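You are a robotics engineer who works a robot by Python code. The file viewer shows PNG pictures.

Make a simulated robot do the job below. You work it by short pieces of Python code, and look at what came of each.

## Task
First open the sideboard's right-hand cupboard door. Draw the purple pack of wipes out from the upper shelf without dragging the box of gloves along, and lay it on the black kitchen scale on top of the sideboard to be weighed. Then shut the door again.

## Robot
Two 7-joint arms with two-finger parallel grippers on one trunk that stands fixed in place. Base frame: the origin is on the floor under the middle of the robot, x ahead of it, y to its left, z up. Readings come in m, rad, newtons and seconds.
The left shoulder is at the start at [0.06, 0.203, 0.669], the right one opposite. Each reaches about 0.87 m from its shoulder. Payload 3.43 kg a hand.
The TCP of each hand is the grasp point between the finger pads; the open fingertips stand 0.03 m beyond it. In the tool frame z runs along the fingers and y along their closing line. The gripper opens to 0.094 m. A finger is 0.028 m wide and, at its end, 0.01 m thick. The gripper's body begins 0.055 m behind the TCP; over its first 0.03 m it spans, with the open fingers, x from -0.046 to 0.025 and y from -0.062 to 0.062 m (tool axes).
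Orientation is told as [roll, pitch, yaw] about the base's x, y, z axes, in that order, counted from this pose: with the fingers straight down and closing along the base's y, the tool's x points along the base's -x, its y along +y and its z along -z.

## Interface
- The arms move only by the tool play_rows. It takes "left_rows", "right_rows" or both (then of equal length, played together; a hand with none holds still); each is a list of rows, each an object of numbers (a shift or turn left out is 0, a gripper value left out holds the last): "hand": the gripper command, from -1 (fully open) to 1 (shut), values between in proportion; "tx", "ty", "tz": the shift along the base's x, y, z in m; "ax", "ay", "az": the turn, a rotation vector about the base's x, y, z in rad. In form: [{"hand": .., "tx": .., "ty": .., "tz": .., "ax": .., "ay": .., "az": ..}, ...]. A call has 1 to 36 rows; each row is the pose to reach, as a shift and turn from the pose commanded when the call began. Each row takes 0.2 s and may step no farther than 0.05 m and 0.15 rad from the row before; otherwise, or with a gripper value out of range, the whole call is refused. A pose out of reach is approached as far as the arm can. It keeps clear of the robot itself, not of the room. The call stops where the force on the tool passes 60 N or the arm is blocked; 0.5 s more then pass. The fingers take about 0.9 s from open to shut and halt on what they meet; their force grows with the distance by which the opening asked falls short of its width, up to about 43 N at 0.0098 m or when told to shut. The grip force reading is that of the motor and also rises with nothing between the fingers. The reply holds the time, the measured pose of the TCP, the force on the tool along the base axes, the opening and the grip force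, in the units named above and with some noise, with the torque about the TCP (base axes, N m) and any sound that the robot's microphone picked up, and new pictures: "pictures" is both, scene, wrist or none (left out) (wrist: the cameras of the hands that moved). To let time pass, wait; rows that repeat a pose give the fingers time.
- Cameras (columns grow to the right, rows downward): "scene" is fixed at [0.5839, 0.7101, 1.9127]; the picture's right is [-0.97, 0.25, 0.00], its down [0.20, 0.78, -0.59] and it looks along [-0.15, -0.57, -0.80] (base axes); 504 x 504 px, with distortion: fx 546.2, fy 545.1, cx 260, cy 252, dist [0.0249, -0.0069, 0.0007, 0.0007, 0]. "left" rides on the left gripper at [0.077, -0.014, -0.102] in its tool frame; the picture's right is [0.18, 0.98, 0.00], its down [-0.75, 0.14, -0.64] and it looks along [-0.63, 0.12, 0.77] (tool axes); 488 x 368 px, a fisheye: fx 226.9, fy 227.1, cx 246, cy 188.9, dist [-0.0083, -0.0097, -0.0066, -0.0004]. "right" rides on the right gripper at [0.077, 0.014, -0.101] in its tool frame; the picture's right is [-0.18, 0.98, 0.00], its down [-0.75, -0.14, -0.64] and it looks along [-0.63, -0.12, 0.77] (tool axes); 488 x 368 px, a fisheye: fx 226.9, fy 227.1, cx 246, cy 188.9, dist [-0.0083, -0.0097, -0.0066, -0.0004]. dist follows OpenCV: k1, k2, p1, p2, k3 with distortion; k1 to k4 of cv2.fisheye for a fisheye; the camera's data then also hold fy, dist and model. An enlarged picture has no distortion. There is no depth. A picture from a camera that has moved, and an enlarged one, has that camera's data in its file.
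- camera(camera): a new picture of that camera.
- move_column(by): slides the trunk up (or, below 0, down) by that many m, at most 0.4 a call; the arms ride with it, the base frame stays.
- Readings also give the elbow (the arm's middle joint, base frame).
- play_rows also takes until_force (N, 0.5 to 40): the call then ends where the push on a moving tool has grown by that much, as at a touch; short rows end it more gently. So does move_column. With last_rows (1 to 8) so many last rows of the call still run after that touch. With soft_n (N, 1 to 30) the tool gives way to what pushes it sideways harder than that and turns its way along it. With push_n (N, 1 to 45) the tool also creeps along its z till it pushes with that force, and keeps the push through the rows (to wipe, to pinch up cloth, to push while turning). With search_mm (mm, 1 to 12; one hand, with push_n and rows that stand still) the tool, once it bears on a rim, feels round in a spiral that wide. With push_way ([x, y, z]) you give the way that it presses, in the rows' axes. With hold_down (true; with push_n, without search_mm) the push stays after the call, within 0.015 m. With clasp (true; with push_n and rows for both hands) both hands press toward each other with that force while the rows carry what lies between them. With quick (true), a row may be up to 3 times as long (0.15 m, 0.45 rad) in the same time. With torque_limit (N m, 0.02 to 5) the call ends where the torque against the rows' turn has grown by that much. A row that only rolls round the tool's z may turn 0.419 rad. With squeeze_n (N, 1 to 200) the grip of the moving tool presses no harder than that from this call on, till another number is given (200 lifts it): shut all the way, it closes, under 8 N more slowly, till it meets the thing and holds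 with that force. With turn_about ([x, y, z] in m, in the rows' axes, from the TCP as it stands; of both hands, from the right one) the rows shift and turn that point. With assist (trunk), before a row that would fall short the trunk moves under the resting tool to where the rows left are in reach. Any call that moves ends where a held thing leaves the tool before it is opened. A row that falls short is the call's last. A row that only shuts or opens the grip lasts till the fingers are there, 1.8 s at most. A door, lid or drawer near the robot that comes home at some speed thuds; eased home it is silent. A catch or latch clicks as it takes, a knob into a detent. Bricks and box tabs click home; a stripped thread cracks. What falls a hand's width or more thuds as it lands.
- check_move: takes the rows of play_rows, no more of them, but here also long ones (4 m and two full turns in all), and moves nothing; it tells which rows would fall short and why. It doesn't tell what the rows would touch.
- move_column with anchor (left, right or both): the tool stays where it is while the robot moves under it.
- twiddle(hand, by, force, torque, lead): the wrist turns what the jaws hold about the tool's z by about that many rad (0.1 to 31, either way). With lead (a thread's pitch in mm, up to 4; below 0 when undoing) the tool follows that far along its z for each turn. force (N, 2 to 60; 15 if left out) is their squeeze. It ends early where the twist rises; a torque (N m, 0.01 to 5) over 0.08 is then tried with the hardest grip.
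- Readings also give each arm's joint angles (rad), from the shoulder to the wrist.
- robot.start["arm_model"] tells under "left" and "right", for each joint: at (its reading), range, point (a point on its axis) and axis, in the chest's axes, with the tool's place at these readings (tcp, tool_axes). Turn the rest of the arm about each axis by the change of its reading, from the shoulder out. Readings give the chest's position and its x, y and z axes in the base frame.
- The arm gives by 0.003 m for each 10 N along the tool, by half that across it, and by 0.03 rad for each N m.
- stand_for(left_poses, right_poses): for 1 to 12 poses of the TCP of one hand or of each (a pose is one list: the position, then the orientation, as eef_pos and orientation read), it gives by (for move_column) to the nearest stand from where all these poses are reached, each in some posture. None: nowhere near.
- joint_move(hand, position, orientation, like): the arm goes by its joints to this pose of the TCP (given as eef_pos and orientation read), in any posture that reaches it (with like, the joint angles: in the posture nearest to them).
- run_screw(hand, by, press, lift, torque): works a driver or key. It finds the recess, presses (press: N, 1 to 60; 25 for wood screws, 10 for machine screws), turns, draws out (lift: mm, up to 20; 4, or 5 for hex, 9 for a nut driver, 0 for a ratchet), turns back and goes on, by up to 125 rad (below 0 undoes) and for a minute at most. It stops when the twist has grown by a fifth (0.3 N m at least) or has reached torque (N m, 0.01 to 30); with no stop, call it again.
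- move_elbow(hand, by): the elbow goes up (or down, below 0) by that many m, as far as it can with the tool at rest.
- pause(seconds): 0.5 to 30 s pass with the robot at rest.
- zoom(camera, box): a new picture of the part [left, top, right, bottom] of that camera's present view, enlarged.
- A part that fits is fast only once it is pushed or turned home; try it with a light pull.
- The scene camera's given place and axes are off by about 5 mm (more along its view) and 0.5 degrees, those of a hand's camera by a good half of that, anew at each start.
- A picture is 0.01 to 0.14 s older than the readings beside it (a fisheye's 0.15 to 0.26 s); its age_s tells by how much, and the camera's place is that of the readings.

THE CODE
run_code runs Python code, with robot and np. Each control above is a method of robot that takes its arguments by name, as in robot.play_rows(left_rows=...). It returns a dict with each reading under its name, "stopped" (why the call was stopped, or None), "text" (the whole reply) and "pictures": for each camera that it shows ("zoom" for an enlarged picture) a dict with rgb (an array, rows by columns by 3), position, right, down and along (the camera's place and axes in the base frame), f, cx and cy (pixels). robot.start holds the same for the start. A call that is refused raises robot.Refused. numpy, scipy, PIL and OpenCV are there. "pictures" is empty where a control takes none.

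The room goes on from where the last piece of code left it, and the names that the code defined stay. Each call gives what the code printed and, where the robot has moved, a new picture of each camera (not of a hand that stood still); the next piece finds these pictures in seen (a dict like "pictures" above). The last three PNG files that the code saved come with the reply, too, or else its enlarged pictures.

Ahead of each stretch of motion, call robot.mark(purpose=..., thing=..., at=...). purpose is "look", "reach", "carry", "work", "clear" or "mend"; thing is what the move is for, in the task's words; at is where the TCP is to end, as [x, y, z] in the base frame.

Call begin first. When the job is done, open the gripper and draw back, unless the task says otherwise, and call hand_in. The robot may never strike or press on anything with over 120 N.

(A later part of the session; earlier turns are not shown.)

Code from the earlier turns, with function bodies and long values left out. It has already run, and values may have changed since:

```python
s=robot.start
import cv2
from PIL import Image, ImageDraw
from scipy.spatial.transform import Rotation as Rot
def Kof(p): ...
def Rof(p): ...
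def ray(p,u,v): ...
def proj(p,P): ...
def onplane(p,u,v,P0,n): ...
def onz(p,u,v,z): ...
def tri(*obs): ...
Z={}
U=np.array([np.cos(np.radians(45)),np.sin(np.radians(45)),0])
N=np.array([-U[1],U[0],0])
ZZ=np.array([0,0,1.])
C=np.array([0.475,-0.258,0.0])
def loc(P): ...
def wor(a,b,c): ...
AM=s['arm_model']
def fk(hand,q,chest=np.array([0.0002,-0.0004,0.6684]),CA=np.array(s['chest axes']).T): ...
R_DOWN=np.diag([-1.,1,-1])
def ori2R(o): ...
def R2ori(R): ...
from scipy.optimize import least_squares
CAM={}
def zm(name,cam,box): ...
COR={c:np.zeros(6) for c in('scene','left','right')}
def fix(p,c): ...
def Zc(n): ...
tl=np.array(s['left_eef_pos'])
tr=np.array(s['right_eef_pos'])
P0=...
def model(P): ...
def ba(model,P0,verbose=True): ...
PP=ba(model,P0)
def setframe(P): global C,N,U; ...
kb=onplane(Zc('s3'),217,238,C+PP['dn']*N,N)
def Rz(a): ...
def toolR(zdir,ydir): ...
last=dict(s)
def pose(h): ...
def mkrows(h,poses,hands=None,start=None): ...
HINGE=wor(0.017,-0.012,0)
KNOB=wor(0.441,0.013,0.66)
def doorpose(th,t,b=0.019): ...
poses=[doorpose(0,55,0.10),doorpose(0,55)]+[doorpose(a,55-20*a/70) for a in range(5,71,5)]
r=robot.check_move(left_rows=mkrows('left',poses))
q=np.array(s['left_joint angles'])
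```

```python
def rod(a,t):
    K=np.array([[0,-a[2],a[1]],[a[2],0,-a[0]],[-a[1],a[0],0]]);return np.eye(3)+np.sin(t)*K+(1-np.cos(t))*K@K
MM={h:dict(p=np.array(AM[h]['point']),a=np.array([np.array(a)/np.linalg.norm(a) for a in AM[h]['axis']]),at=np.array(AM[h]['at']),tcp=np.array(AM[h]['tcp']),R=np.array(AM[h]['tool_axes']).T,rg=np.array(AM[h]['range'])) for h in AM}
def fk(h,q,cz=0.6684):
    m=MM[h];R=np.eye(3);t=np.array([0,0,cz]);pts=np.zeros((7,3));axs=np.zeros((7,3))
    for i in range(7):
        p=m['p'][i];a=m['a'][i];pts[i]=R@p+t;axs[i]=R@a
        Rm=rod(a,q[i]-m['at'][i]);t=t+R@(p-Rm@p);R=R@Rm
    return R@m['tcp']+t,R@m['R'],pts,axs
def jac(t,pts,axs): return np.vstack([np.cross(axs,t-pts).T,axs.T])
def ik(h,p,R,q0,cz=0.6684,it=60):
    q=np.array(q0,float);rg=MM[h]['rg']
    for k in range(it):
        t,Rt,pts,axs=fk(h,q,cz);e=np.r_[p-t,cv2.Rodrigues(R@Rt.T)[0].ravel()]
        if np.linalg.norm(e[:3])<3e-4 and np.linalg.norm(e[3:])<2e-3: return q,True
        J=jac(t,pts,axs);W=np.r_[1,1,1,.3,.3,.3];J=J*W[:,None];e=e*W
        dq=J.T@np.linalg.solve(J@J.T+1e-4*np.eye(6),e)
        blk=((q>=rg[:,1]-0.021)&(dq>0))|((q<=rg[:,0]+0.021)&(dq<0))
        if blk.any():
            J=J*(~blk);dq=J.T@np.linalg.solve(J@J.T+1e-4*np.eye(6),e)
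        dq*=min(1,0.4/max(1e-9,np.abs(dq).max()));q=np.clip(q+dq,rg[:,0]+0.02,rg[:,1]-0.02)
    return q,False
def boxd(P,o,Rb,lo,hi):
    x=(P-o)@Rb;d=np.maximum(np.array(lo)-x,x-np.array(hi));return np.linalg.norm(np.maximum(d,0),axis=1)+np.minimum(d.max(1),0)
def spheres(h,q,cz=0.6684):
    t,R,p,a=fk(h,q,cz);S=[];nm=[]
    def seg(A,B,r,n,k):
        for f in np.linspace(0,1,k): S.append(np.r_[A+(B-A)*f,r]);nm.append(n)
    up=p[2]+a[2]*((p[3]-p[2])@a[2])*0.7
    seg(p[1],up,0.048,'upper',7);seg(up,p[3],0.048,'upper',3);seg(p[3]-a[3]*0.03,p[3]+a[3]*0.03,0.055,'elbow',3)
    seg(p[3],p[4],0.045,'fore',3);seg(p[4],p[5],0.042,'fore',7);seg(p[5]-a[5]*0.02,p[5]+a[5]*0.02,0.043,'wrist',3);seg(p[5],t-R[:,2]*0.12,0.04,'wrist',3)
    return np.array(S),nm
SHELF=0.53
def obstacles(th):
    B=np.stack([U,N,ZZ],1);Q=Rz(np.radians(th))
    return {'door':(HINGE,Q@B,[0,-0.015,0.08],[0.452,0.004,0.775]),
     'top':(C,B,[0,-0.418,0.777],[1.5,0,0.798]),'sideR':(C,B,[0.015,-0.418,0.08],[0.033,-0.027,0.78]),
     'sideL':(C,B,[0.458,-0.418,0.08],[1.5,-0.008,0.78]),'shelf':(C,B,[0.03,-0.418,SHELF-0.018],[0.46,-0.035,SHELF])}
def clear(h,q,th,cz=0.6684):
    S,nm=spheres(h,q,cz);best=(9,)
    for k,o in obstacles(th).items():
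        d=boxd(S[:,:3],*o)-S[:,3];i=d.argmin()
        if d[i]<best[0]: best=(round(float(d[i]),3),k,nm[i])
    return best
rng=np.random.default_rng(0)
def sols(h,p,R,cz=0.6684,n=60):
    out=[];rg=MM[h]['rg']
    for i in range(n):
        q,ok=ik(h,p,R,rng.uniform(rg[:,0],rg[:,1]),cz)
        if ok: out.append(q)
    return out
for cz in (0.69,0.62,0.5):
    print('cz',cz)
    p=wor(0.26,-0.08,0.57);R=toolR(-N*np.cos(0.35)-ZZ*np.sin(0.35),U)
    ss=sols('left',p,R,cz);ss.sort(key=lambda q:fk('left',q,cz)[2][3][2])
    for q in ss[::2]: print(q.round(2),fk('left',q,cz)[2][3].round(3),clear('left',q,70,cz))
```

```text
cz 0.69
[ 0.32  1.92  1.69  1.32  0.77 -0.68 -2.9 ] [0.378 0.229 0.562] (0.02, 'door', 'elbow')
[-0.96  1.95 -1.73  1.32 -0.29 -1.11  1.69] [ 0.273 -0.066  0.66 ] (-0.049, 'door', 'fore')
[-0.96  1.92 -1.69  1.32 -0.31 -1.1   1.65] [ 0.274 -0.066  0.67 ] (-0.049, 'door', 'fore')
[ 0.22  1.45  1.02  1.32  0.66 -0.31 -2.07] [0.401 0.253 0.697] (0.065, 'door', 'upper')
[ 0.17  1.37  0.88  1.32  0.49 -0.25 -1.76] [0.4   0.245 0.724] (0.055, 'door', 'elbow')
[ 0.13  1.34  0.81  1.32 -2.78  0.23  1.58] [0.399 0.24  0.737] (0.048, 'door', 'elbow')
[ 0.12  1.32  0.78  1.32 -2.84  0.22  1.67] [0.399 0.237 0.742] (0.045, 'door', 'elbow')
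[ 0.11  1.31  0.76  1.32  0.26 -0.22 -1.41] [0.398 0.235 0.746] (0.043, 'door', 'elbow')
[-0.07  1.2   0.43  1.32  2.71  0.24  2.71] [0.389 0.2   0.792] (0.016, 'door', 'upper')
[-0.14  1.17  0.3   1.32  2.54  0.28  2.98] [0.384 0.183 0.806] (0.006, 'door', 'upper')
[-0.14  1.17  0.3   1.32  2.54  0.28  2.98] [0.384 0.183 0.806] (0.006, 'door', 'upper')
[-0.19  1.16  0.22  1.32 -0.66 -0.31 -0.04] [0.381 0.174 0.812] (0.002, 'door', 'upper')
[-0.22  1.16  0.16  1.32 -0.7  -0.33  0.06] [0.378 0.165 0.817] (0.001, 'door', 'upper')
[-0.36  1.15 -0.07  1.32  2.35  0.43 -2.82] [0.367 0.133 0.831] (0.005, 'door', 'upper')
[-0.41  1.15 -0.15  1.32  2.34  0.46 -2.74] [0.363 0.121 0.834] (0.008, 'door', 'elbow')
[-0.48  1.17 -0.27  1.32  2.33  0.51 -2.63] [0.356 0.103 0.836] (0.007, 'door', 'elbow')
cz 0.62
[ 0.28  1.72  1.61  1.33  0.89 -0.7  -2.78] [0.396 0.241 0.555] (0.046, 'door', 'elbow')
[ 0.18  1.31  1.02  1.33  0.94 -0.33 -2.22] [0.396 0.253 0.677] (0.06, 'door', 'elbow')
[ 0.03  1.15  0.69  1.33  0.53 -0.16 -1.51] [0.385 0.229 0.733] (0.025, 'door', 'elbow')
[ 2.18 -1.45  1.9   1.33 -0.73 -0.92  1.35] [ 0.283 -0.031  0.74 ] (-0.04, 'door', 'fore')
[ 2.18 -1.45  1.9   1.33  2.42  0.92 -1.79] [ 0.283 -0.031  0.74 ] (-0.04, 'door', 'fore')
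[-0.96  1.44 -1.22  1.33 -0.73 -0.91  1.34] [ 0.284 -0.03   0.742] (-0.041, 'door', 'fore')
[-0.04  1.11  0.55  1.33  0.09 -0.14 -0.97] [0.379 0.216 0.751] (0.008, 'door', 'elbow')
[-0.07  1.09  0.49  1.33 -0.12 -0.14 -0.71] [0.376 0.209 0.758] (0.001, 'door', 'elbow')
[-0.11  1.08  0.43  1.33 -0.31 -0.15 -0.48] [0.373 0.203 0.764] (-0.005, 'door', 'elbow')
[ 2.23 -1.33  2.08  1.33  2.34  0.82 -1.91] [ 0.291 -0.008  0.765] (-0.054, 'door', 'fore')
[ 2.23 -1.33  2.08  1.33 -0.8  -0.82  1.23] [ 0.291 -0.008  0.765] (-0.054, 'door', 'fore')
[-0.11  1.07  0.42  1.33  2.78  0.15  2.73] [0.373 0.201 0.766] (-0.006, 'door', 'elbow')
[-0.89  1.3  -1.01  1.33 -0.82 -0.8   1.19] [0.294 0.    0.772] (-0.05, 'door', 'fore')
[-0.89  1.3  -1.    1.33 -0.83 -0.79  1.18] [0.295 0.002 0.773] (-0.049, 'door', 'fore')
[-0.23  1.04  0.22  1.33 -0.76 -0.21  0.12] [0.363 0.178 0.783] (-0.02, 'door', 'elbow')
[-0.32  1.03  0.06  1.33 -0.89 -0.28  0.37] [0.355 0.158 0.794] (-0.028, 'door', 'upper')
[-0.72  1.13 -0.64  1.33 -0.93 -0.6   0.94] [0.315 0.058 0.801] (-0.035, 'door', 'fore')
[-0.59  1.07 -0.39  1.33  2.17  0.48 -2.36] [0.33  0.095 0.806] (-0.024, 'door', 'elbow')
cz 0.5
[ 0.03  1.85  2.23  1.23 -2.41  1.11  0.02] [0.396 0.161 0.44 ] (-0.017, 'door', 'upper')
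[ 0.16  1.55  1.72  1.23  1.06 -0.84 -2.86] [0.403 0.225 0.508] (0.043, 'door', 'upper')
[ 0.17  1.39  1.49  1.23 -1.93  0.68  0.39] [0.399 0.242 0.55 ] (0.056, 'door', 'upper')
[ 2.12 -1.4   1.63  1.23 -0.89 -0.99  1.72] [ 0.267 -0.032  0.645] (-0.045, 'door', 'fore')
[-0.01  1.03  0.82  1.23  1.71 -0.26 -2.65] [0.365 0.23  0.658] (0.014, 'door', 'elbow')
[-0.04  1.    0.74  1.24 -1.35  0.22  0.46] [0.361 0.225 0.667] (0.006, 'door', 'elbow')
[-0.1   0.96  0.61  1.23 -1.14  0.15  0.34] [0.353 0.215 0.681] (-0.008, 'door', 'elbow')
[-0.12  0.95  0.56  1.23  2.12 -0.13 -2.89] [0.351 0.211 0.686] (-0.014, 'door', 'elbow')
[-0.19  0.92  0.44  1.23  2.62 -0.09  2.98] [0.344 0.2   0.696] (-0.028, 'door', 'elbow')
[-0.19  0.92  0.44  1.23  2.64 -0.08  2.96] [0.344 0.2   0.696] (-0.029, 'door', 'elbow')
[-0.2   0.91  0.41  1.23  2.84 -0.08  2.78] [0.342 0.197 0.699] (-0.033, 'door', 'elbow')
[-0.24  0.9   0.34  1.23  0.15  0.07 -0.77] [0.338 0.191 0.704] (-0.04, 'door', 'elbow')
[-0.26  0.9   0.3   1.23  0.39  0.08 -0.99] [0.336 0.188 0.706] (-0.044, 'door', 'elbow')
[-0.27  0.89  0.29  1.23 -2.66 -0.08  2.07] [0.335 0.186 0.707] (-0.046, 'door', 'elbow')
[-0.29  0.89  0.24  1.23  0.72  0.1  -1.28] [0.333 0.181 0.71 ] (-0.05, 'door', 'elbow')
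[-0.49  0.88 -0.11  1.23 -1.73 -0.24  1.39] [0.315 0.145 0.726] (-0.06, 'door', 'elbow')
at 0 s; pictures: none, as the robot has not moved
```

```python
from scipy.spatial.transform import Slerp
from scipy.ndimage import gaussian_filter1d
def path(way,vmax=0.04,wmax=0.12,ease=(True,True),smooth=0.0,nmin=2):
    # way: list of (p,R); returns poses after the first
    P=np.array([w[0] for w in way]);Rs=Rot.from_matrix(np.array([w[1] for w in way]))
    c=[max(np.linalg.norm(P[i+1]-P[i])/vmax,(Rs[i+1]*Rs[i].inv()).magnitude()/wmax,1e-6) for i in range(len(way)-1)]
    sN=np.r_[0,np.cumsum(c)];T=sN[-1];g=np.linspace(0,T,600)
    Pg=np.stack([np.interp(g,sN,P[:,k]) for k in range(3)],1);Qg=Slerp(sN,Rs)(np.clip(g,0,T)).as_quat()
    for i in range(1,len(Qg)):
        if Qg[i]@Qg[i-1]<0: Qg[i]*=-1
    if smooth>0:
        sg=smooth/T*600
        def sm(X):
            E=np.vstack([2*X[0]-X[:0:-1],X,2*X[-1]-X[-2::-1]]);return gaussian_filter1d(E,sg,axis=0)[599:1199]
        Pg=sm(Pg);Qg=sm(Qg)
    n=max(nmin,int(np.ceil(T+1.0*sum(ease))));w=np.ones(n)
    if ease[0]: w=np.minimum(w,(np.arange(n)+1)/3)
    if ease[1]: w=np.minimum(w,(n-np.arange(n))/3)
    f=np.cumsum(w)/w.sum()*T
    return [(np.array([np.interp(x,g,Pg[:,k]) for k in range(3)]),Rot.from_quat([np.interp(x,g,Qg[:,k]) for k in range(4)]).as_matrix()) for x in f]
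def hv(w): return 1-2*w/0.094
def show(r,hs=('left',)):
    print('stopped:',r['stopped'],'clock',r.get('clock'),'chest',r.get('chest position'))
    for h in hs: print(h,{k[len(h)+1:]:v for k,v in r.items() if k.startswith(h+'_')},'loc',loc(r[h+'_eef_pos']))
    ex={k:v for k,v in r.items() if k not in s and not k.startswith(('left_','right_'))}
    if ex: print(ex)
def play(h,poses,hands=None,start=None,**kw):
    r=robot.play_rows(**{h+'_rows':mkrows(h,poses,hands,start)},**kw);last.update(r);show(r,(h,));return r
pre=doorpose(0,55,0.085)
ps=path([pose('left'),pre]);print(len(ps))
print(robot.check_move(left_rows=mkrows('left',ps+[doorpose(0,55)]+[doorpose(a,55-27*(a/70)**1.5) for a in range(5,71,5)]))['text'])
robot.mark(purpose='reach',thing="knob of the sideboard's right-hand cupboard door",at=doorpose(0,55)[0].tolist())
r=play('left',ps,np.linspace(-1,hv(0.066),len(ps)))
```

```text
15
every row is in reach
stopped: None clock 3.5 chest [0.0018, -0.0003, 0.6688]
left {'eef_pos': [0.7321, 0.1057, 0.71], 'orientation': [-0.001, -0.959, -0.781], 'ft_force': [-0.3, -0.5, 0.4], 'ft_torque': [0.0, 0.0, 0.0], 'width': 0.0661, 'grasp_force': 0.0, 'joint angles': [0.103, 0.702, 0.284, 1.267, 0.271, 0.534, -1.038], 'elbow': [0.309, 0.3, 0.8895]} loc [0.4397 0.0836 0.71  ]
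{"left joints allow a turn about the tool's z of": [2.793, -4.538]}
at 4 s; pictures: scene, left
```

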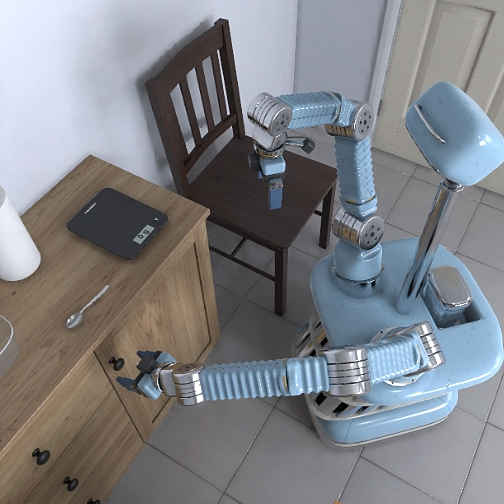

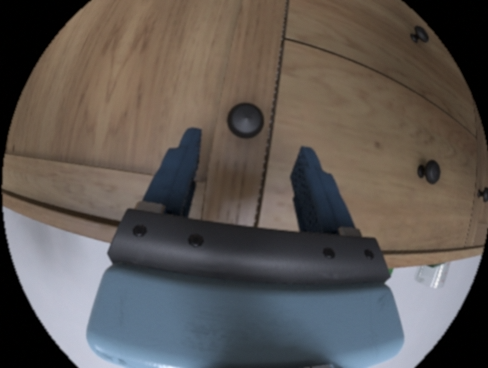

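```python
zm('l4','left',[205,80,285,160]);zm('l5','left',[190,10,330,150]);zm('s7','scene',[95,325,175,405])
print(proj(Zc('l4'),KNOB),proj(Zc('s7'),KNOB))
```

```text
[[259.6354 254.0407]] [[151.3995 244.7494]]
at 4 s; pictures: 026_zoom.png, 027_zoom.png, 028_zoom.png
```

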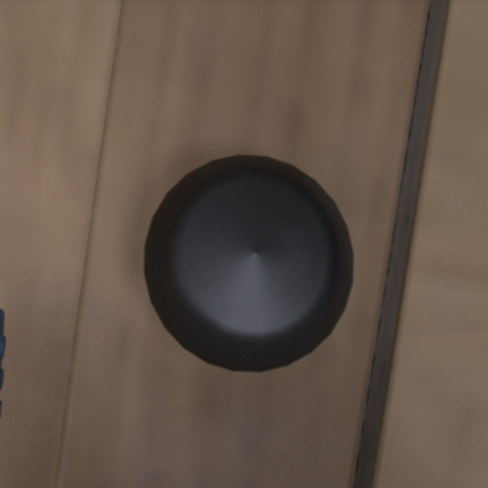

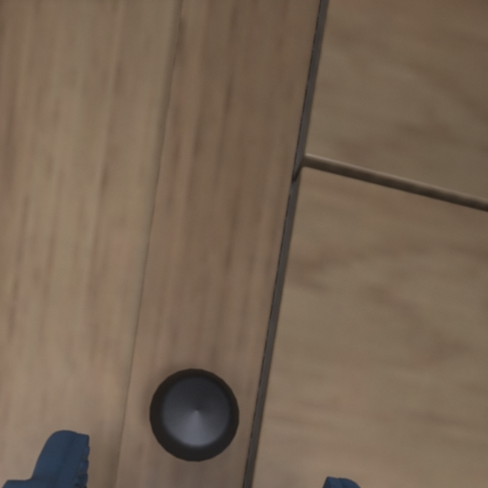

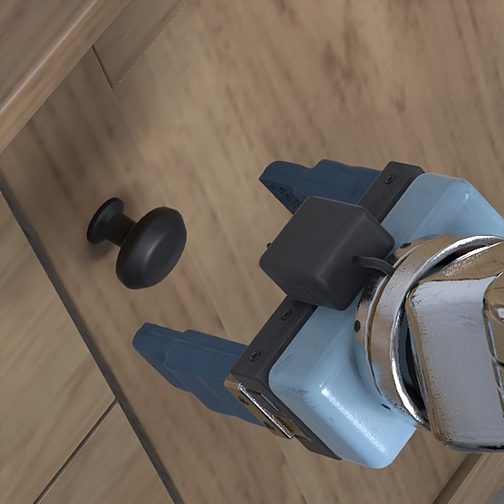

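```python
K,e=tri((Zc('l4'),249,264),(Zc('s7'),151,248));print(loc(K),e)
print(np.linalg.norm(onplane(Zc('l4'),145,262,K,N)-onplane(Zc('l4'),354,264,K,N)))
print('base',loc(onz(Zc('s7'),104,220,K[2])))
print('edge',loc(onplane(Zc('l4'),394,240,C-0.008*N,N)),loc(onplane(Zc('l4'),96,240,C-0.008*N,N)))
P,e=tri((Zc('l5'),303,164),(Zc('s7'),116,402));print('drawer corner',loc(P),e)
p,R=pose('left');print(proj(Zc('s7'),[p+R@[-0.014,0.033,0.03],p+R@[-0.014,0.043,0.03],p+R@[-0.014,-0.033,0.03],p+R@[-0.014,-0.043,0.03]]))
```

```text
[0.441  0.014  0.6615] [0.0015637880756982007, 0.0015637880756982027]
0.03352833324386514
base [ 0.4426 -0.0092  0.6615]
edge [ 0.4662 -0.008   0.6484] [ 0.414  -0.008   0.6578]
drawer corner [ 0.4725 -0.0099  0.5484] [0.00306306640371208, 0.003063066403712022]
[[151.9207 309.2517]
 [134.8548 330.9238]
 [261.2608 170.4002]
 [277.3447 149.9752]]
at 4 s; pictures: none, as the robot has not moved
```

```python
KNOB=wor(0.4402,0.014,0.6615);HINGE=wor(0.017,-0.017,0)
g=doorpose(0,55,0.018)
ps=path([pre,g],vmax=0.025)
r=play('left',ps+[g],[hv(0.066)]*len(ps)+[1],start=pre)
print(g[0])
```

```text
stopped: None clock 5.8 chest [0.0017, -0.0006, 0.6688]
left {'eef_pos': [0.7699, 0.0659, 0.6719], 'orientation': [-0.005, -0.96, -0.781], 'ft_force': [-3.8, -2.5, 0.2], 'ft_torque': [0.05, 0.22, -0.01], 'width': 0.0344, 'grasp_force': 43.3, 'joint angles': [0.03, 0.88, 0.255, 1.089, 0.241, 0.525, -1.007], 'elbow': [0.3486, 0.2687, 0.8513]} loc [0.4382 0.0288 0.6719]
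{"left joints allow a turn about the tool's z of": [2.618, -4.363]}
[0.7713 0.0673 0.6718]
at 6 s; pictures: scene, left
```

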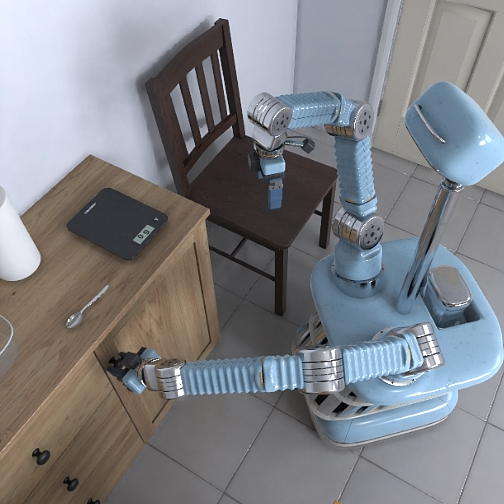

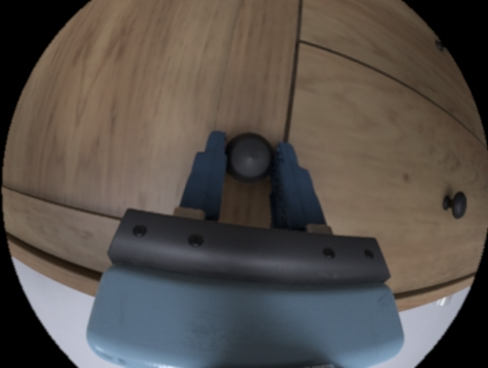

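```python
KNOB=wor(0.4384,0.014,0.6615)
tilt=lambda a:55-27*(a/70)**2
dp=lambda a:doorpose(a,tilt(a),0.018)
robot.mark(purpose='work',thing="sideboard's right-hand cupboard door",at=dp(70)[0].tolist())
angs=[0.7,2,4,7,10.5,14,17.5,21,24.5,28,31,33.5,35]
r=play('left',[dp(a) for a in angs],start=g);cmd=dp(35)
Q=Rz(np.radians(35));F=np.array(r['left_ft_force']);print('radial',F@(Q@U),'tang',F@(Q@N),'err',(np.array(r['left_eef_pos'])-cmd[0])@(Q@U))
```

```text
stopped: None clock 8.8 chest [0.0008, -0.0008, 0.6679]
left {'eef_pos': [0.5331, 0.1637, 0.6746], 'orientation': [-0.008, -0.848, -0.158], 'ft_force': [0.8, 8.9, 2.3], 'ft_torque': [-0.23, -0.2, 0.07], 'width': 0.0343, 'grasp_force': 42.8, 'joint angles': [-1.141, 0.253, -1.052, 2.253, 0.585, -0.061, -0.717], 'elbow': [0.1318, 0.2413, 1.0083]} loc [0.3403 0.2655 0.6746]
{"left joints allow a turn about the tool's z of": [4.363, -4.538]}
radial 8.904977394479022 tang 0.7425480481542087 err 0.0054564760611633956
at 9 s; pictures: scene, left
```

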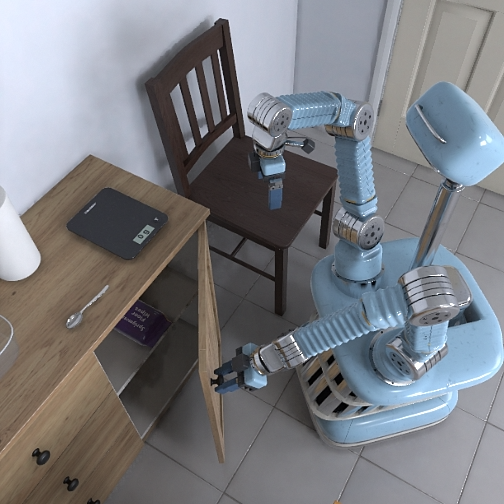

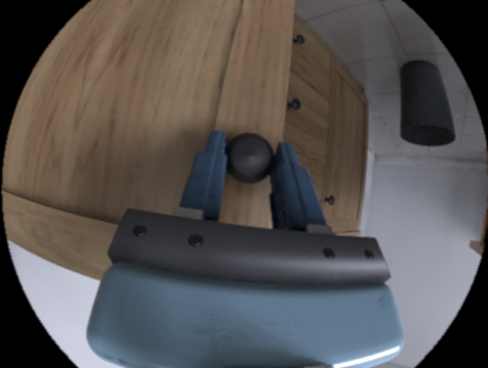

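```python
HINGE=wor(0.017,-0.0075,0)
zm('s8','scene',[100,285,185,370]);zm('s9','scene',[185,340,265,420]);zm('r4','right',[150,0,400,250])
angs=[36,38,41,44.5,48,51.5,55,58.5,62,65,67.5,69,70]
print(robot.check_move(left_rows=mkrows('left',[dp(a) for a in angs],start=cmd))['text'])
for th in (35,68,70,72,74):
    Q=Rz(np.radians(th));print(th,HINGE+Q@(wor(0.465,-0.008,0)-HINGE))
```

```text
every row is in reach
35 [0.5758 0.1832 0.    ]
68 [0.323  0.1543 0.    ]
70 [0.3087 0.1479 0.    ]
72 [0.2947 0.1411 0.    ]
74 [0.2809 0.1337 0.    ]
at 9 s; pictures: scene, 033_zoom.png, 034_zoom.png, 035_zoom.png
```

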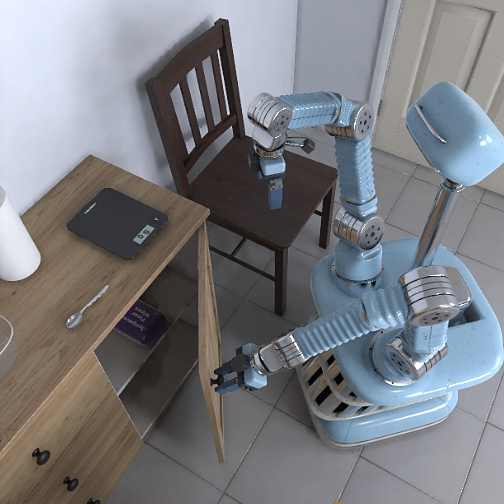

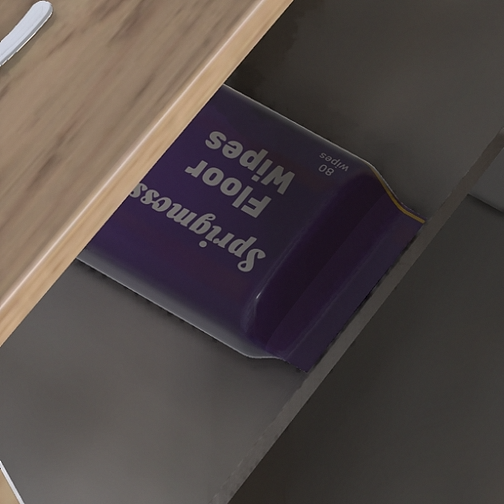

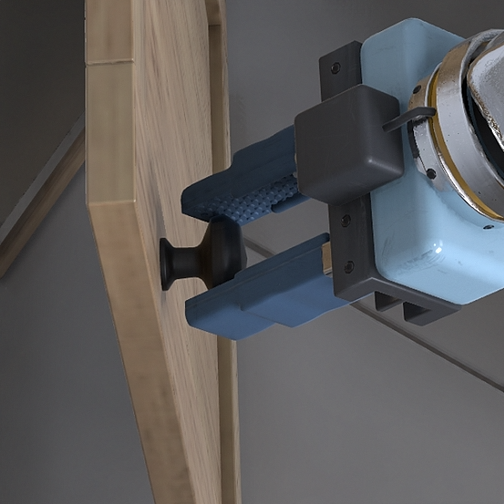

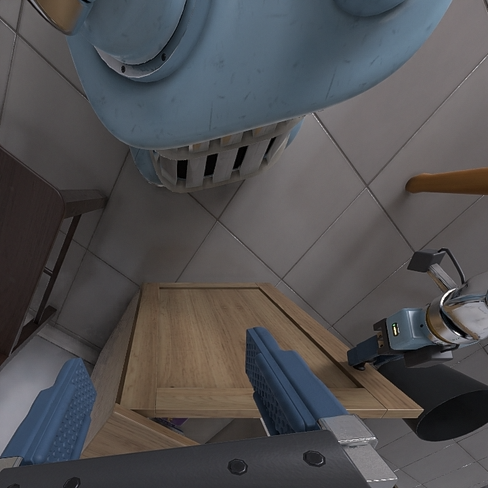

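```python
angs=[36,38,41,44.5,48,51.5,55,58.5,62,65,68,70,71.3,72]
print(robot.check_move(left_rows=mkrows('left',[dp(a) for a in angs],start=cmd))['text'])
robot.mark(purpose='work',thing="sideboard's right-hand cupboard door",at=dp(72)[0].tolist())
r=play('left',[dp(a) for a in angs],start=cmd);cmd=dp(72)
Q=Rz(np.radians(72));F=np.array(r['left_ft_force']);print('radial',F@(Q@U),'tang',F@(Q@N),'err',(np.array(r['left_eef_pos'])-cmd[0]))
zm('r5','right',[220,20,420,220]);zm('s10','scene',[85,225,255,395])
```

```text
every row is in reach
stopped: None clock 12.7 chest [0.0003, -0.001, 0.668]
left {'eef_pos': [0.2782, 0.1051, 0.6781], 'orientation': [-0.008, -0.467, 0.468], 'ft_force': [-4.0, 6.1, 2.5], 'ft_torque': [-0.33, -0.39, -0.22], 'width': 0.0344, 'grasp_force': 42.7, 'joint angles': [-1.433, -0.122, -0.438, 2.52, 2.347, -1.136, -1.251], 'elbow': [0.0753, 0.3317, 0.9885]} loc [0.1188 0.4047 0.6781]
{"left joints allow a turn about the tool's z of": [1.745, -4.189]}
radial 7.252436758122307 tang 0.7824072273671882 err [-0.0019  0.0014  0.0005]
at 13 s; pictures: scene, left, 040_zoom.png, 041_zoom.png
```

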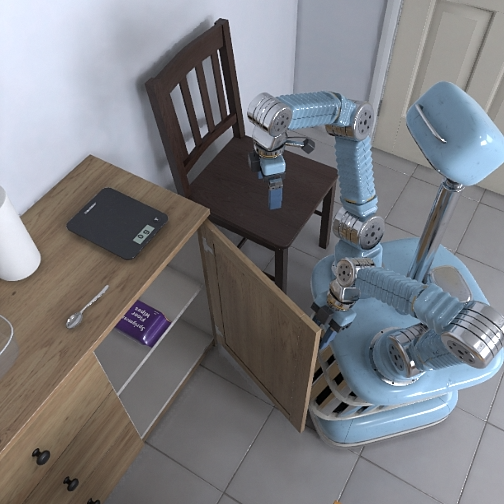

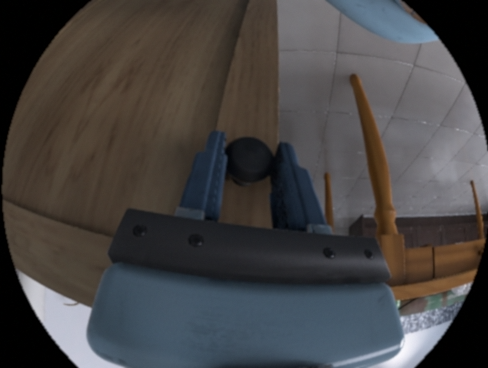

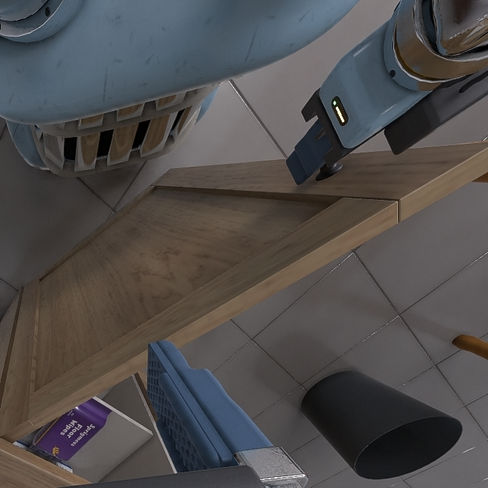

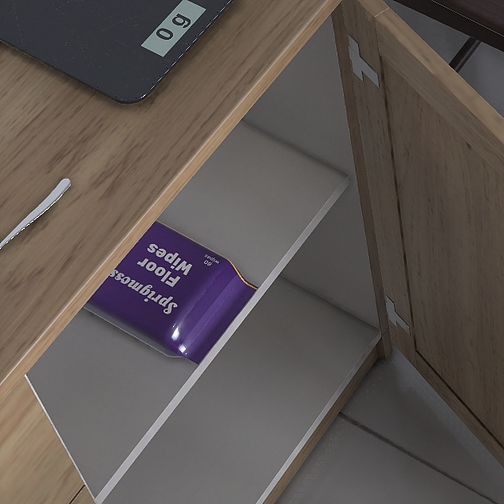

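```python
Pk=onz(Zc('r5'),75,432,0.5);cam=robot.camera(camera='right')['pictures']['right'];uv=proj(cam,Pk)[0];print(uv,loc(Pk))
zm('r6','right',[int(uv[0])-35,int(uv[1])-35,int(uv[0])+35,int(uv[1])+35]);zm('s11','scene',[105,287,180,362]);zm('s12','scene',[160,215,240,295])
```

```text
[268.2261 187.2056] [ 0.2423 -0.111   0.5   ]
at 13 s; pictures: 044_zoom.png, 045_zoom.png, 046_zoom.png
```

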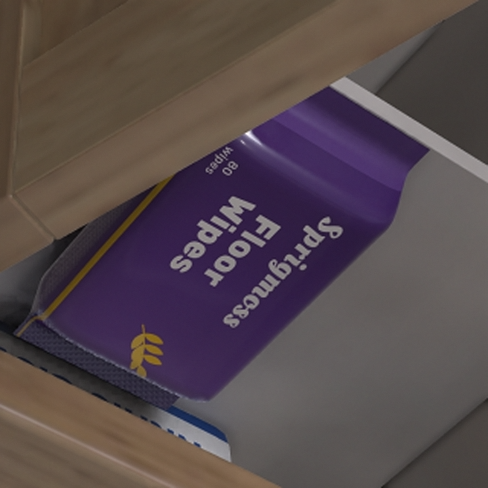

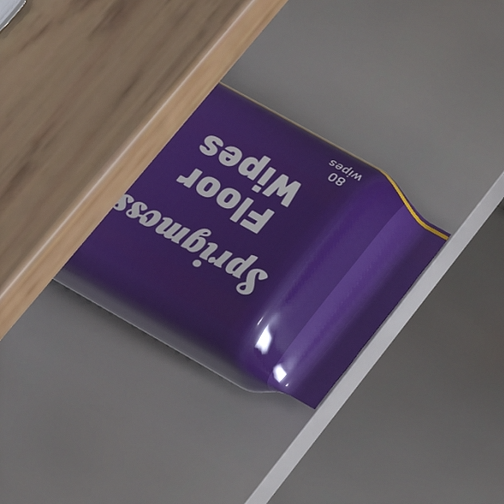

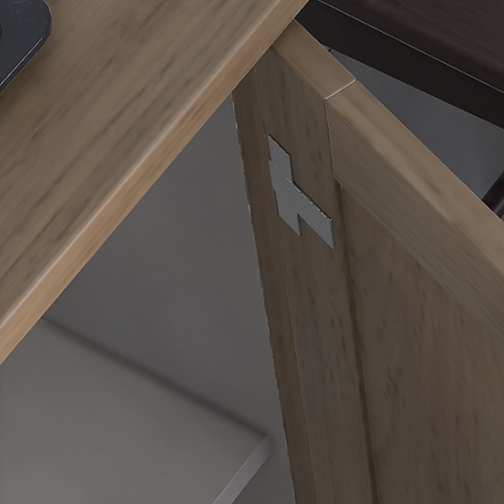

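```python
a,b=Zc('r6'),Zc('s11')
for nm,pa,pb in [('flap L corner',(429,150),(316,409)),('80',(230,169),(337,180)),('i dot Sprig',(295,241),(224,233)),('s of Wipes',(180,264),(212,145)),('r of Floor',(213,277),(187,181))]:
    P,e=tri((a,*pa),(b,*pb));print(nm,loc(P),e[0])
print('shelf corner',loc(onplane(Zc('s12'),267,434,C+0.035*U,U)),loc(onplane(Zc('s12'),270,456,C+0.035*U,U)),loc(onplane(Zc('s12'),45,318,C+0.035*U,U)))
for zz in (0.44,0.46,0.48,0.5):
    print(zz,'flap',loc(onz(b,316,409,zz)),loc(onz(b,451,234,zz)),'top back',loc(onz(a,205,400,zz)),loc(onz(a,42,318,zz)),'edge',loc(onz(b,243,503,zz)))
```

```text
flap L corner [ 0.3001 -0.0343  0.4557] 0.0005836475302992487
80 [ 0.2138 -0.0823  0.4837] 0.00044055250504832123
i dot Sprig [ 0.2637 -0.1012  0.4891] 0.004337752396114197
s of Wipes [ 0.2282 -0.1411  0.4849] 0.00026787937954388704
r of Floor [ 0.2478 -0.1403  0.4826] 0.00016488281850835865
shelf corner [ 0.035  -0.0362  0.4463] [ 0.035  -0.0366  0.4253] [ 0.035  -0.1754  0.449 ]
0.44 flap [ 0.2952 -0.0407  0.44  ] [ 0.1935 -0.041   0.44  ] top back [ 0.3235 -0.2434  0.44  ] [ 0.2131 -0.2433  0.44  ] edge [ 0.3474 -0.0407  0.44  ]
0.46 flap [ 0.3016 -0.0318  0.46  ] [ 0.2012 -0.0321  0.46  ] top back [ 0.3105 -0.2281  0.46  ] [ 0.2037 -0.228   0.46  ] edge [ 0.3531 -0.0318  0.46  ]
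0.48 flap [ 0.3079 -0.0229  0.48  ] [ 0.2089 -0.0232  0.48  ] top back [ 0.2976 -0.2128  0.48  ] [ 0.1943 -0.2127  0.48  ] edge [ 0.3587 -0.0229  0.48  ]
0.5 flap [ 0.3143 -0.014   0.5   ] [ 0.2167 -0.0143  0.5   ] top back [ 0.2846 -0.1975  0.5   ] [ 0.1849 -0.1974  0.5   ] edge [ 0.3643 -0.014   0.5   ]
at 13 s; pictures: none, as the robot has not moved
```

```python
def crop(p,box,k=3,g=1.0,st=True):
    im=p['rgb'][box[1]:box[3],box[0]:box[2]].astype(np.float32)
    if st: lo,hi=np.percentile(im,[0.5,99.5]);im=np.clip((im-lo)/(hi-lo),0,1)
    else: im/=255
    return cv2.resize((im**g*255).astype(np.uint8),None,fx=k,fy=k,interpolation=cv2.INTER_CUBIC)
zm('s13','scene',[90,360,170,440])
Image.fromarray(np.hstack([crop(Z['s8'],[220,170,460,410],3,0.7),crop(Z['s11'],[240,200,480,440],3,0.7)])).save('a.png')
Image.fromarray(np.hstack([crop(Z['s12'],[180,384,300,504],5),crop(Z['s13'],[130,150,250,270],5)])).save('b.png')
Image.fromarray(np.hstack([crop(Z['r6'],[0,248,240,488],3,0.7),crop(Z['r6'],[248,20,488,260],3,0.7)])).save('c.png')
```

```text
at 13 s; pictures: a.png, b.png, c.png
```

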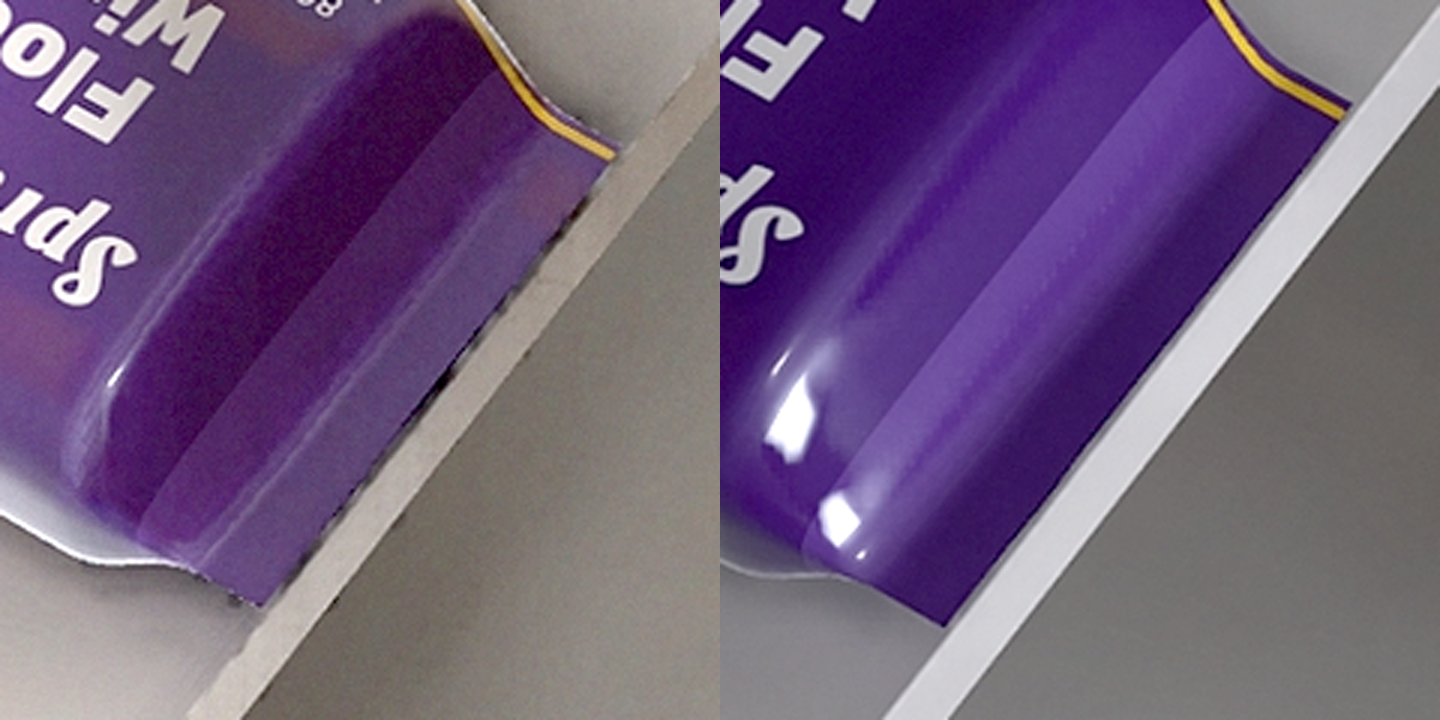

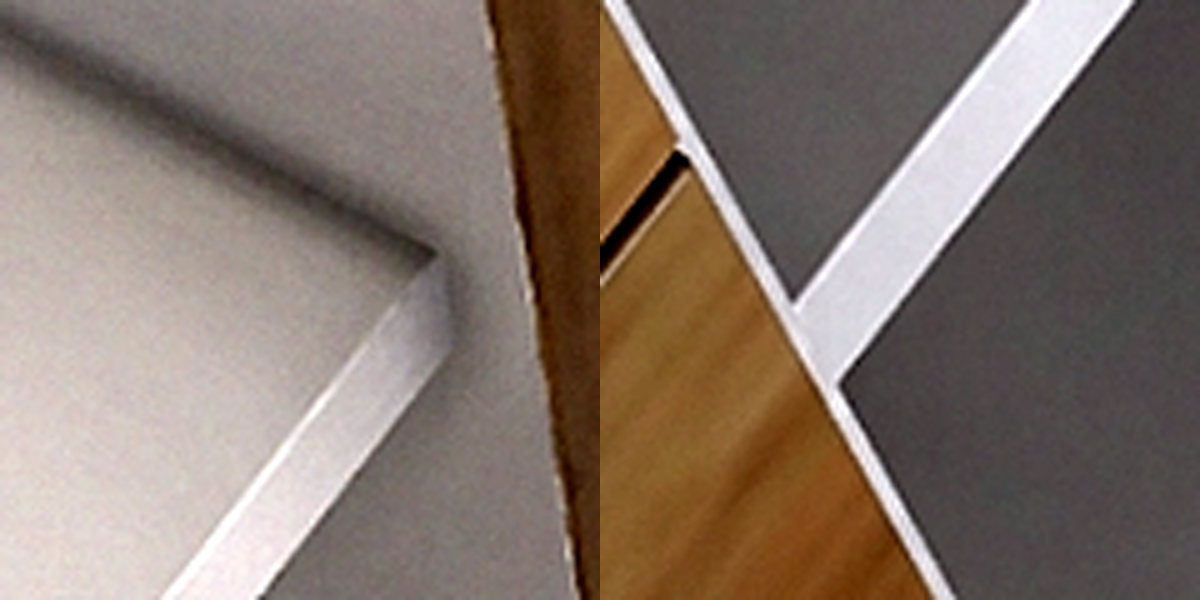

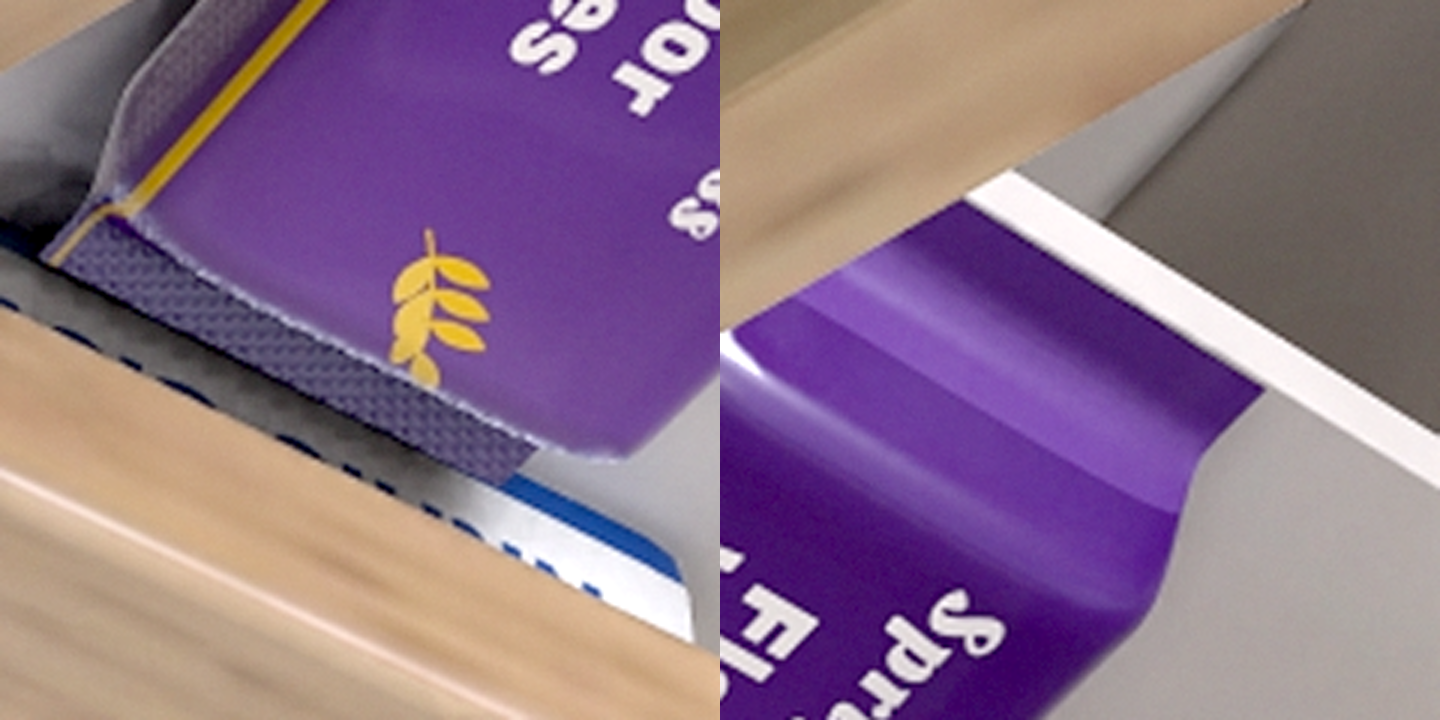

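```python
def sim(h,q,poses,cz=0.6684,sub=4,Wq=np.ones(7),k0=0.0,qref=None):
    q=np.array(q,float);out=[];t,R,_,_=fk(h,q,cz);prev=(t,R);rg=MM[h]['rg']
    for p,Rn in poses:
        rv=cv2.Rodrigues(Rn@prev[1].T)[0].ravel()
        for j in range(1,sub+1):
            pj=prev[0]+(p-prev[0])*j/sub;Rj=cv2.Rodrigues(rv*j/sub)[0]@prev[1]
            if k0:
                t,Rt,pts,axs=fk(h,q,cz);nv=np.linalg.svd(jac(t,pts,axs))[2][-1];q=q+nv*(nv@(qref-q))*k0
            q,ok=ik(h,pj,Rj,q,cz,it=20)
        out.append((q.copy(),ok));prev=(p,Rn)
    return out
p_s=(np.array(s['left_eef_pos']),ori2R(s['left_orientation']))
segs=[path([p_s,pre]),path([pre,g],vmax=0.025),[dp(a) for a in [0.7,2,4,7,10.5,14,17.5,21,24.5,28,31,33.5,35]],[dp(a) for a in angs]]
qs=[s['left_joint angles'],[0.103,0.702,0.284,1.267,0.271,0.534,-1.038],[0.03,0.88,0.255,1.089,0.241,0.525,-1.007],[-1.141,0.253,-1.052,2.253,0.585,-0.061,-0.717],[-1.433,-0.122,-0.438,2.52,2.347,-1.136,-1.251]]
mid=MM['left']['rg'].mean(1)
for i in range(4):
    print('real',np.array(qs[i+1]))
    for k0,qr in((0,None),(0.01,mid),(0.05,mid),(0.01,np.array(qs[0]))): print('   ',k0,sim('left',qs[i],segs[i],k0=k0,qref=qr)[-1][0].round(2))
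```

```text
real [ 0.103  0.702  0.284  1.267  0.271  0.534 -1.038]
    0 [ 0.1   0.72  0.28  1.25  0.28  0.54 -1.05]
    0.01 [ 0.15  0.73  0.37  1.25  0.16  0.53 -0.98]
    0.05 [ 0.21  0.74  0.47  1.25  0.03  0.53 -0.89]
    0.01 [ 0.13  0.72  0.33  1.25  0.21  0.53 -1.01]
real [ 0.03   0.88   0.255  1.089  0.241  0.525 -1.007]
    0 [ 0.03  0.89  0.25  1.07  0.24  0.53 -1.01]
    0.01 [ 0.05  0.9   0.29  1.07  0.19  0.53 -0.98]
    0.05 [ 0.09  0.91  0.39  1.07  0.04  0.52 -0.89]
    0.01 [ 0.06  0.9   0.31  1.07  0.16  0.53 -0.96]
real [-1.141  0.253 -1.052  2.253  0.585 -0.061 -0.717]
    0 [-1.07  0.26 -0.98  2.23  0.63 -0.05 -0.78]
    0.01 [-1.09  0.27 -1.02  2.23  0.41 -0.05 -0.55]
    0.05 [-1.12  0.28 -1.05  2.23  0.11 -0.04 -0.24]
    0.01 [-1.11  0.28 -1.04  2.23  0.24 -0.04 -0.38]
real [-1.433 -0.122 -0.438  2.52   2.347 -1.136 -1.251]
    0 [-2.2   1.31 -2.01  2.51  0.68  1.02  0.13]
    0.01 [-2.23  1.24 -1.98  2.51  0.63  0.97  0.2 ]
    0.05 [-2.23  1.24 -1.98  2.51  0.63  0.97  0.2 ]
    0.01 [-2.23  1.24 -1.98  2.51  0.63  0.97  0.2 ]
at 13 s; pictures: none, as the robot has not moved
```

```python
SHELF=0.447
def obstacles(th):
    B=np.stack([U,N,ZZ],1);Q=Rz(np.radians(th))
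    return {'door':(HINGE,Q@B,[0,-0.02,0.08],[0.449,0.0,0.775]),'knob':(HINGE,Q@B,[0.405,0,0.644],[0.439,0.028,0.679]),
     'top':(C,B,[0,-0.418,0.777],[1.5,0,0.798]),'sideR':(C,B,[0.015,-0.418,0.08],[0.035,-0.027,0.78]),
     'sideL':(C,B,[0.456,-0.418,0.08],[1.5,-0.008,0.78]),'shelf':(C,B,[0.03,-0.418,SHELF-0.02],[0.46,-0.037,SHELF])}
def handsph(t,R,w=0.094):
    S=[[0,sy*(w/2+0.006),z,0.012] for sy in(-1,1) for z in(0.02,0,-0.02,-0.04)]+[[0,y,z,0.028] for y in(-0.036,0,0.036) for z in(-0.08,-0.11)]+[[-0.03,0,-0.085,0.022],[0.085,-0.014,-0.11,0.025],[0.05,-0.01,-0.125,0.015]]
    S=np.array(S);S[:,:3]=t+S[:,:3]@R.T;return S,['finger']*8+['body']*7+['cam']*2
def clear(h,q,th,cz=0.6684,hand=True,only=None,w=0.094):
    S,nm=spheres(h,q,cz)
    if hand:
        t,R,_,_=fk(h,q,cz);S2,n2=handsph(t,R,w);S=np.vstack([S,S2]);nm=nm+n2
    best=(9,)
    for k,o in obstacles(th).items():
        if only and k not in only: continue
        d=boxd(S[:,:3],*o)-S[:,3];i=d.argmin()
        if d[i]<best[0]: best=(round(float(d[i]),3),k,nm[i])
    return best
def hp(u,n,z,al=0,yaw=0,side=1):
    al=np.radians(al);return wor(u,n,z),Rz(np.radians(yaw))@toolR(-N*np.cos(al)-ZZ*np.sin(al),side*ZZ)
for side in (1,-1):
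  for cz in (0.6684,0.55):
    print('side',side,'cz',cz)
    A=hp(0.25,0.06,0.46,10,0,side)
    ss=sols('left',*A,cz,n=50);ss=[q for q in ss if clear('left',q,72,cz)[0]>0.0];ss.sort(key=lambda q:(q[5]>0,fk('left',q,cz)[2][3][2]))
    pp=path([A,hp(0.25,-0.07,0.44,10,0,side)])+path([hp(0.25,-0.07,0.44,10,0,side),hp(0.25,0.0,0.467,0,0,side),hp(0.28,0.17,0.48,0,0,side),hp(0.28,0.18,0.87,0,0,side),hp(0.167,-0.1,0.87,10,0,side)])
    for q in ss[::2]:
        o=sim('left',q,pp,cz,sub=1)
        print(q.round(2),fk('left',q,cz)[2][3].round(2),all(k for _,k in o),min(clear('left',x,72,cz,only=('door','sideL','knob')) for x,_ in o),'min|q6| %.2f'%min(abs(x[5]) for x,_ in o),o[-1][0].round(2))
```

```text
side 1 cz 0.6684
[ 0.88  2.02  1.35  1.83  0.36 -0.45  2.1 ] [0.28 0.35 0.45] True (0.028, 'door', 'elbow') min|q6| 0.22 [-0.21  0.95  0.86  1.16  1.42 -0.33  2.43]
[ 0.87  1.99  1.32  1.83  0.31 -0.44  2.19] [0.29 0.35 0.46] True (0.029, 'door', 'elbow') min|q6| 0.22 [-0.21  0.95  0.86  1.16  1.42 -0.33  2.43]
[ 0.76  1.7   1.09  1.83 -0.19 -0.42  2.98] [0.33 0.38 0.54] True (0.038, 'door', 'elbow') min|q6| 0.23 [-0.21  0.95  0.86  1.16  1.42 -0.33  2.43]
[ 0.6   1.47  0.85  1.83 -0.54 -0.54 -2.67] [0.36 0.37 0.62] True (0.055, 'door', 'wrist') min|q6| 0.00 [-0.56  0.81  0.12  1.16  0.46  0.03 -2.4 ]
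[ 0.88  2.04  1.36  1.83 -2.77  0.46 -1.07] [0.28 0.35 0.45] False (0.014, 'door', 'upper') min|q6| 0.19 [-0.06  1.27  1.49  1.16 -2.06  0.68 -0.95]
[ 0.88  2.01  1.33  1.83 -2.8   0.45 -1.  ] [0.28 0.35 0.45] False (0.014, 'door', 'upper') min|q6| 0.19 [-0.06  1.27  1.49  1.16 -2.06  0.68 -0.95]
[0.69 1.59 0.98 1.83 2.76 0.46 0.16] [0.34 0.38 0.58] True (0.055, 'door', 'wrist') min|q6| 0.00 [-0.53  0.81  0.18  1.16  2.84 -0.03  1.47]
[0.53 1.4  0.76 1.83 2.54 0.59 0.63] [0.37 0.36 0.65] True (0.052, 'door', 'wrist') min|q6| 0.00 [-0.53  0.81  0.18  1.16  2.84 -0.03  1.47]
[0.1  1.17 0.24 1.83 2.45 0.9  1.22] [0.39 0.26 0.76] True (0.006, 'door', 'upper') min|q6| 0.00 [-0.53  0.81  0.19  1.16  2.74 -0.03  1.56]
[-0.03  1.15  0.08  1.83  2.47  0.99  1.35] [0.39 0.23 0.77] True (-0.016, 'door', 'upper') min|q6| 0.00 [-0.52  0.81  0.2   1.16  2.53 -0.04  1.76]
side 1 cz 0.55
[ 0.76  1.8   1.48  1.96  0.5  -0.64  2.23] [0.33 0.37 0.4 ] True (-0.049, 'door', 'elbow') min|q6| 0.45 [-0.35  1.15  1.5   0.65  1.45 -0.77  1.76]
[ 0.48  1.12  0.86  1.96 -0.32 -0.55 -2.54] [0.36 0.36 0.63] True (-0.054, 'door', 'elbow') min|q6| 0.03 [-0.62  0.89  0.21  0.65 -0.24  0.46 -1.76]
[ 0.25  0.95  0.54  1.96 -0.52 -0.66 -2.09] [0.35 0.31 0.7 ] True (-0.024, 'door', 'elbow') min|q6| 0.12 [-0.8   0.9  -0.36  0.65 -2.62 -0.48  1.04]
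[ 0.76  2.02  1.64  1.96 -2.55  0.76 -1.21] [0.31 0.33 0.35] True (-0.047, 'door', 'upper') min|q6| 0.48 [-0.35  1.21  1.67  0.65 -1.85  0.83 -1.4 ]
[ 0.76  1.79  1.47  1.96 -2.65  0.64 -0.89] [0.33 0.37 0.41] True (-0.05, 'door', 'elbow') min|q6| 0.44 [-0.35  1.15  1.48  0.65 -1.67  0.76 -1.38]
[ 0.73  1.62  1.35  1.96 -2.79  0.56 -0.59] [0.34 0.38 0.46] True (-0.05, 'door', 'elbow') min|q6| 0.38 [-0.35  1.14  1.47  0.65 -1.66  0.76 -1.38]
[0.35 1.01 0.69 1.96 2.69 0.61 0.88] [0.35 0.34 0.67] True (-0.057, 'door', 'elbow') min|q6| 0.04 [-0.48  0.94  0.66  0.65  2.32 -0.52  1.62]
side -1 cz 0.6684
[ 0.87  1.99  1.32  1.83  0.31 -0.44 -0.96] [0.29 0.35 0.46] True (0.029, 'door', 'elbow') min|q6| 0.22 [-0.24  0.93  0.79  1.16  1.46 -0.29 -0.7 ]
[ 0.66  1.55  0.94  1.83 -0.44 -0.48  0.26] [0.35 0.37 0.59] True (0.033, 'door', 'cam') min|q6| 0.00 [-0.58  0.8   0.1   1.16  0.69  0.04  0.52]
[ 0.29  1.23  0.46  1.83 -0.69 -0.78  1.02] [0.38 0.31 0.72] True (0.033, 'door', 'cam') min|q6| 0.00 [-0.54  0.81  0.17  1.16 -0.16  0.03  1.33]
[-0.01  1.15  0.1   1.83 -0.68 -0.97  1.33] [0.39 0.23 0.77] True (-0.013, 'door', 'upper') min|q6| 0.00 [-0.52  0.81  0.2   1.16 -0.58  0.04  1.73]
[ 0.02  1.16  0.14  1.83  2.46  0.95 -1.84] [0.39 0.24 0.77] True (-0.007, 'door', 'upper') min|q6| 0.00 [-0.53  0.81  0.2   1.16  2.62 -0.04 -1.46]
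side -1 cz 0.55
[ 0.76  2.03  1.65  1.96  0.6  -0.77 -1.23] [0.31 0.33 0.35] True (-0.048, 'door', 'upper') min|q6| 0.48 [-0.35  1.21  1.67  0.65  1.29 -0.83 -1.4 ]
[ 0.76  2.    1.63  1.96  0.59 -0.76 -1.19] [0.31 0.33 0.35] True (-0.048, 'door', 'upper') min|q6| 0.48 [-0.35  1.21  1.67  0.65  1.29 -0.83 -1.4 ]
[ 0.77  1.94  1.58  1.96  0.57 -0.72 -1.11] [0.32 0.34 0.37] True (-0.048, 'door', 'upper') min|q6| 0.48 [-0.35  1.21  1.67  0.65  1.29 -0.83 -1.4 ]
[ 0.69  1.47  1.23  1.96  0.18 -0.52 -0.27] [0.35 0.39 0.51] True (-0.027, 'door', 'elbow') min|q6| 0.04 [-0.79  0.9  -0.32  0.65  0.47  0.47  1.07]
[-0.05  0.86  0.17  1.96 -0.61 -0.81  1.39] [0.34 0.25 0.74] False (0.001, 'door', 'upper') min|q6| 0.09 [-0.79  0.65 -0.17  1.07 -1.63 -0.09  2.98]
[ 0.72  1.57  1.31  1.96 -2.84  0.54  2.66] [0.34 0.39 0.48] True (-0.052, 'door', 'elbow') min|q6| 0.37 [-0.35  1.13  1.44  0.65 -1.63  0.75  1.76]
at 13 s; pictures: none, as the robot has not moved
```

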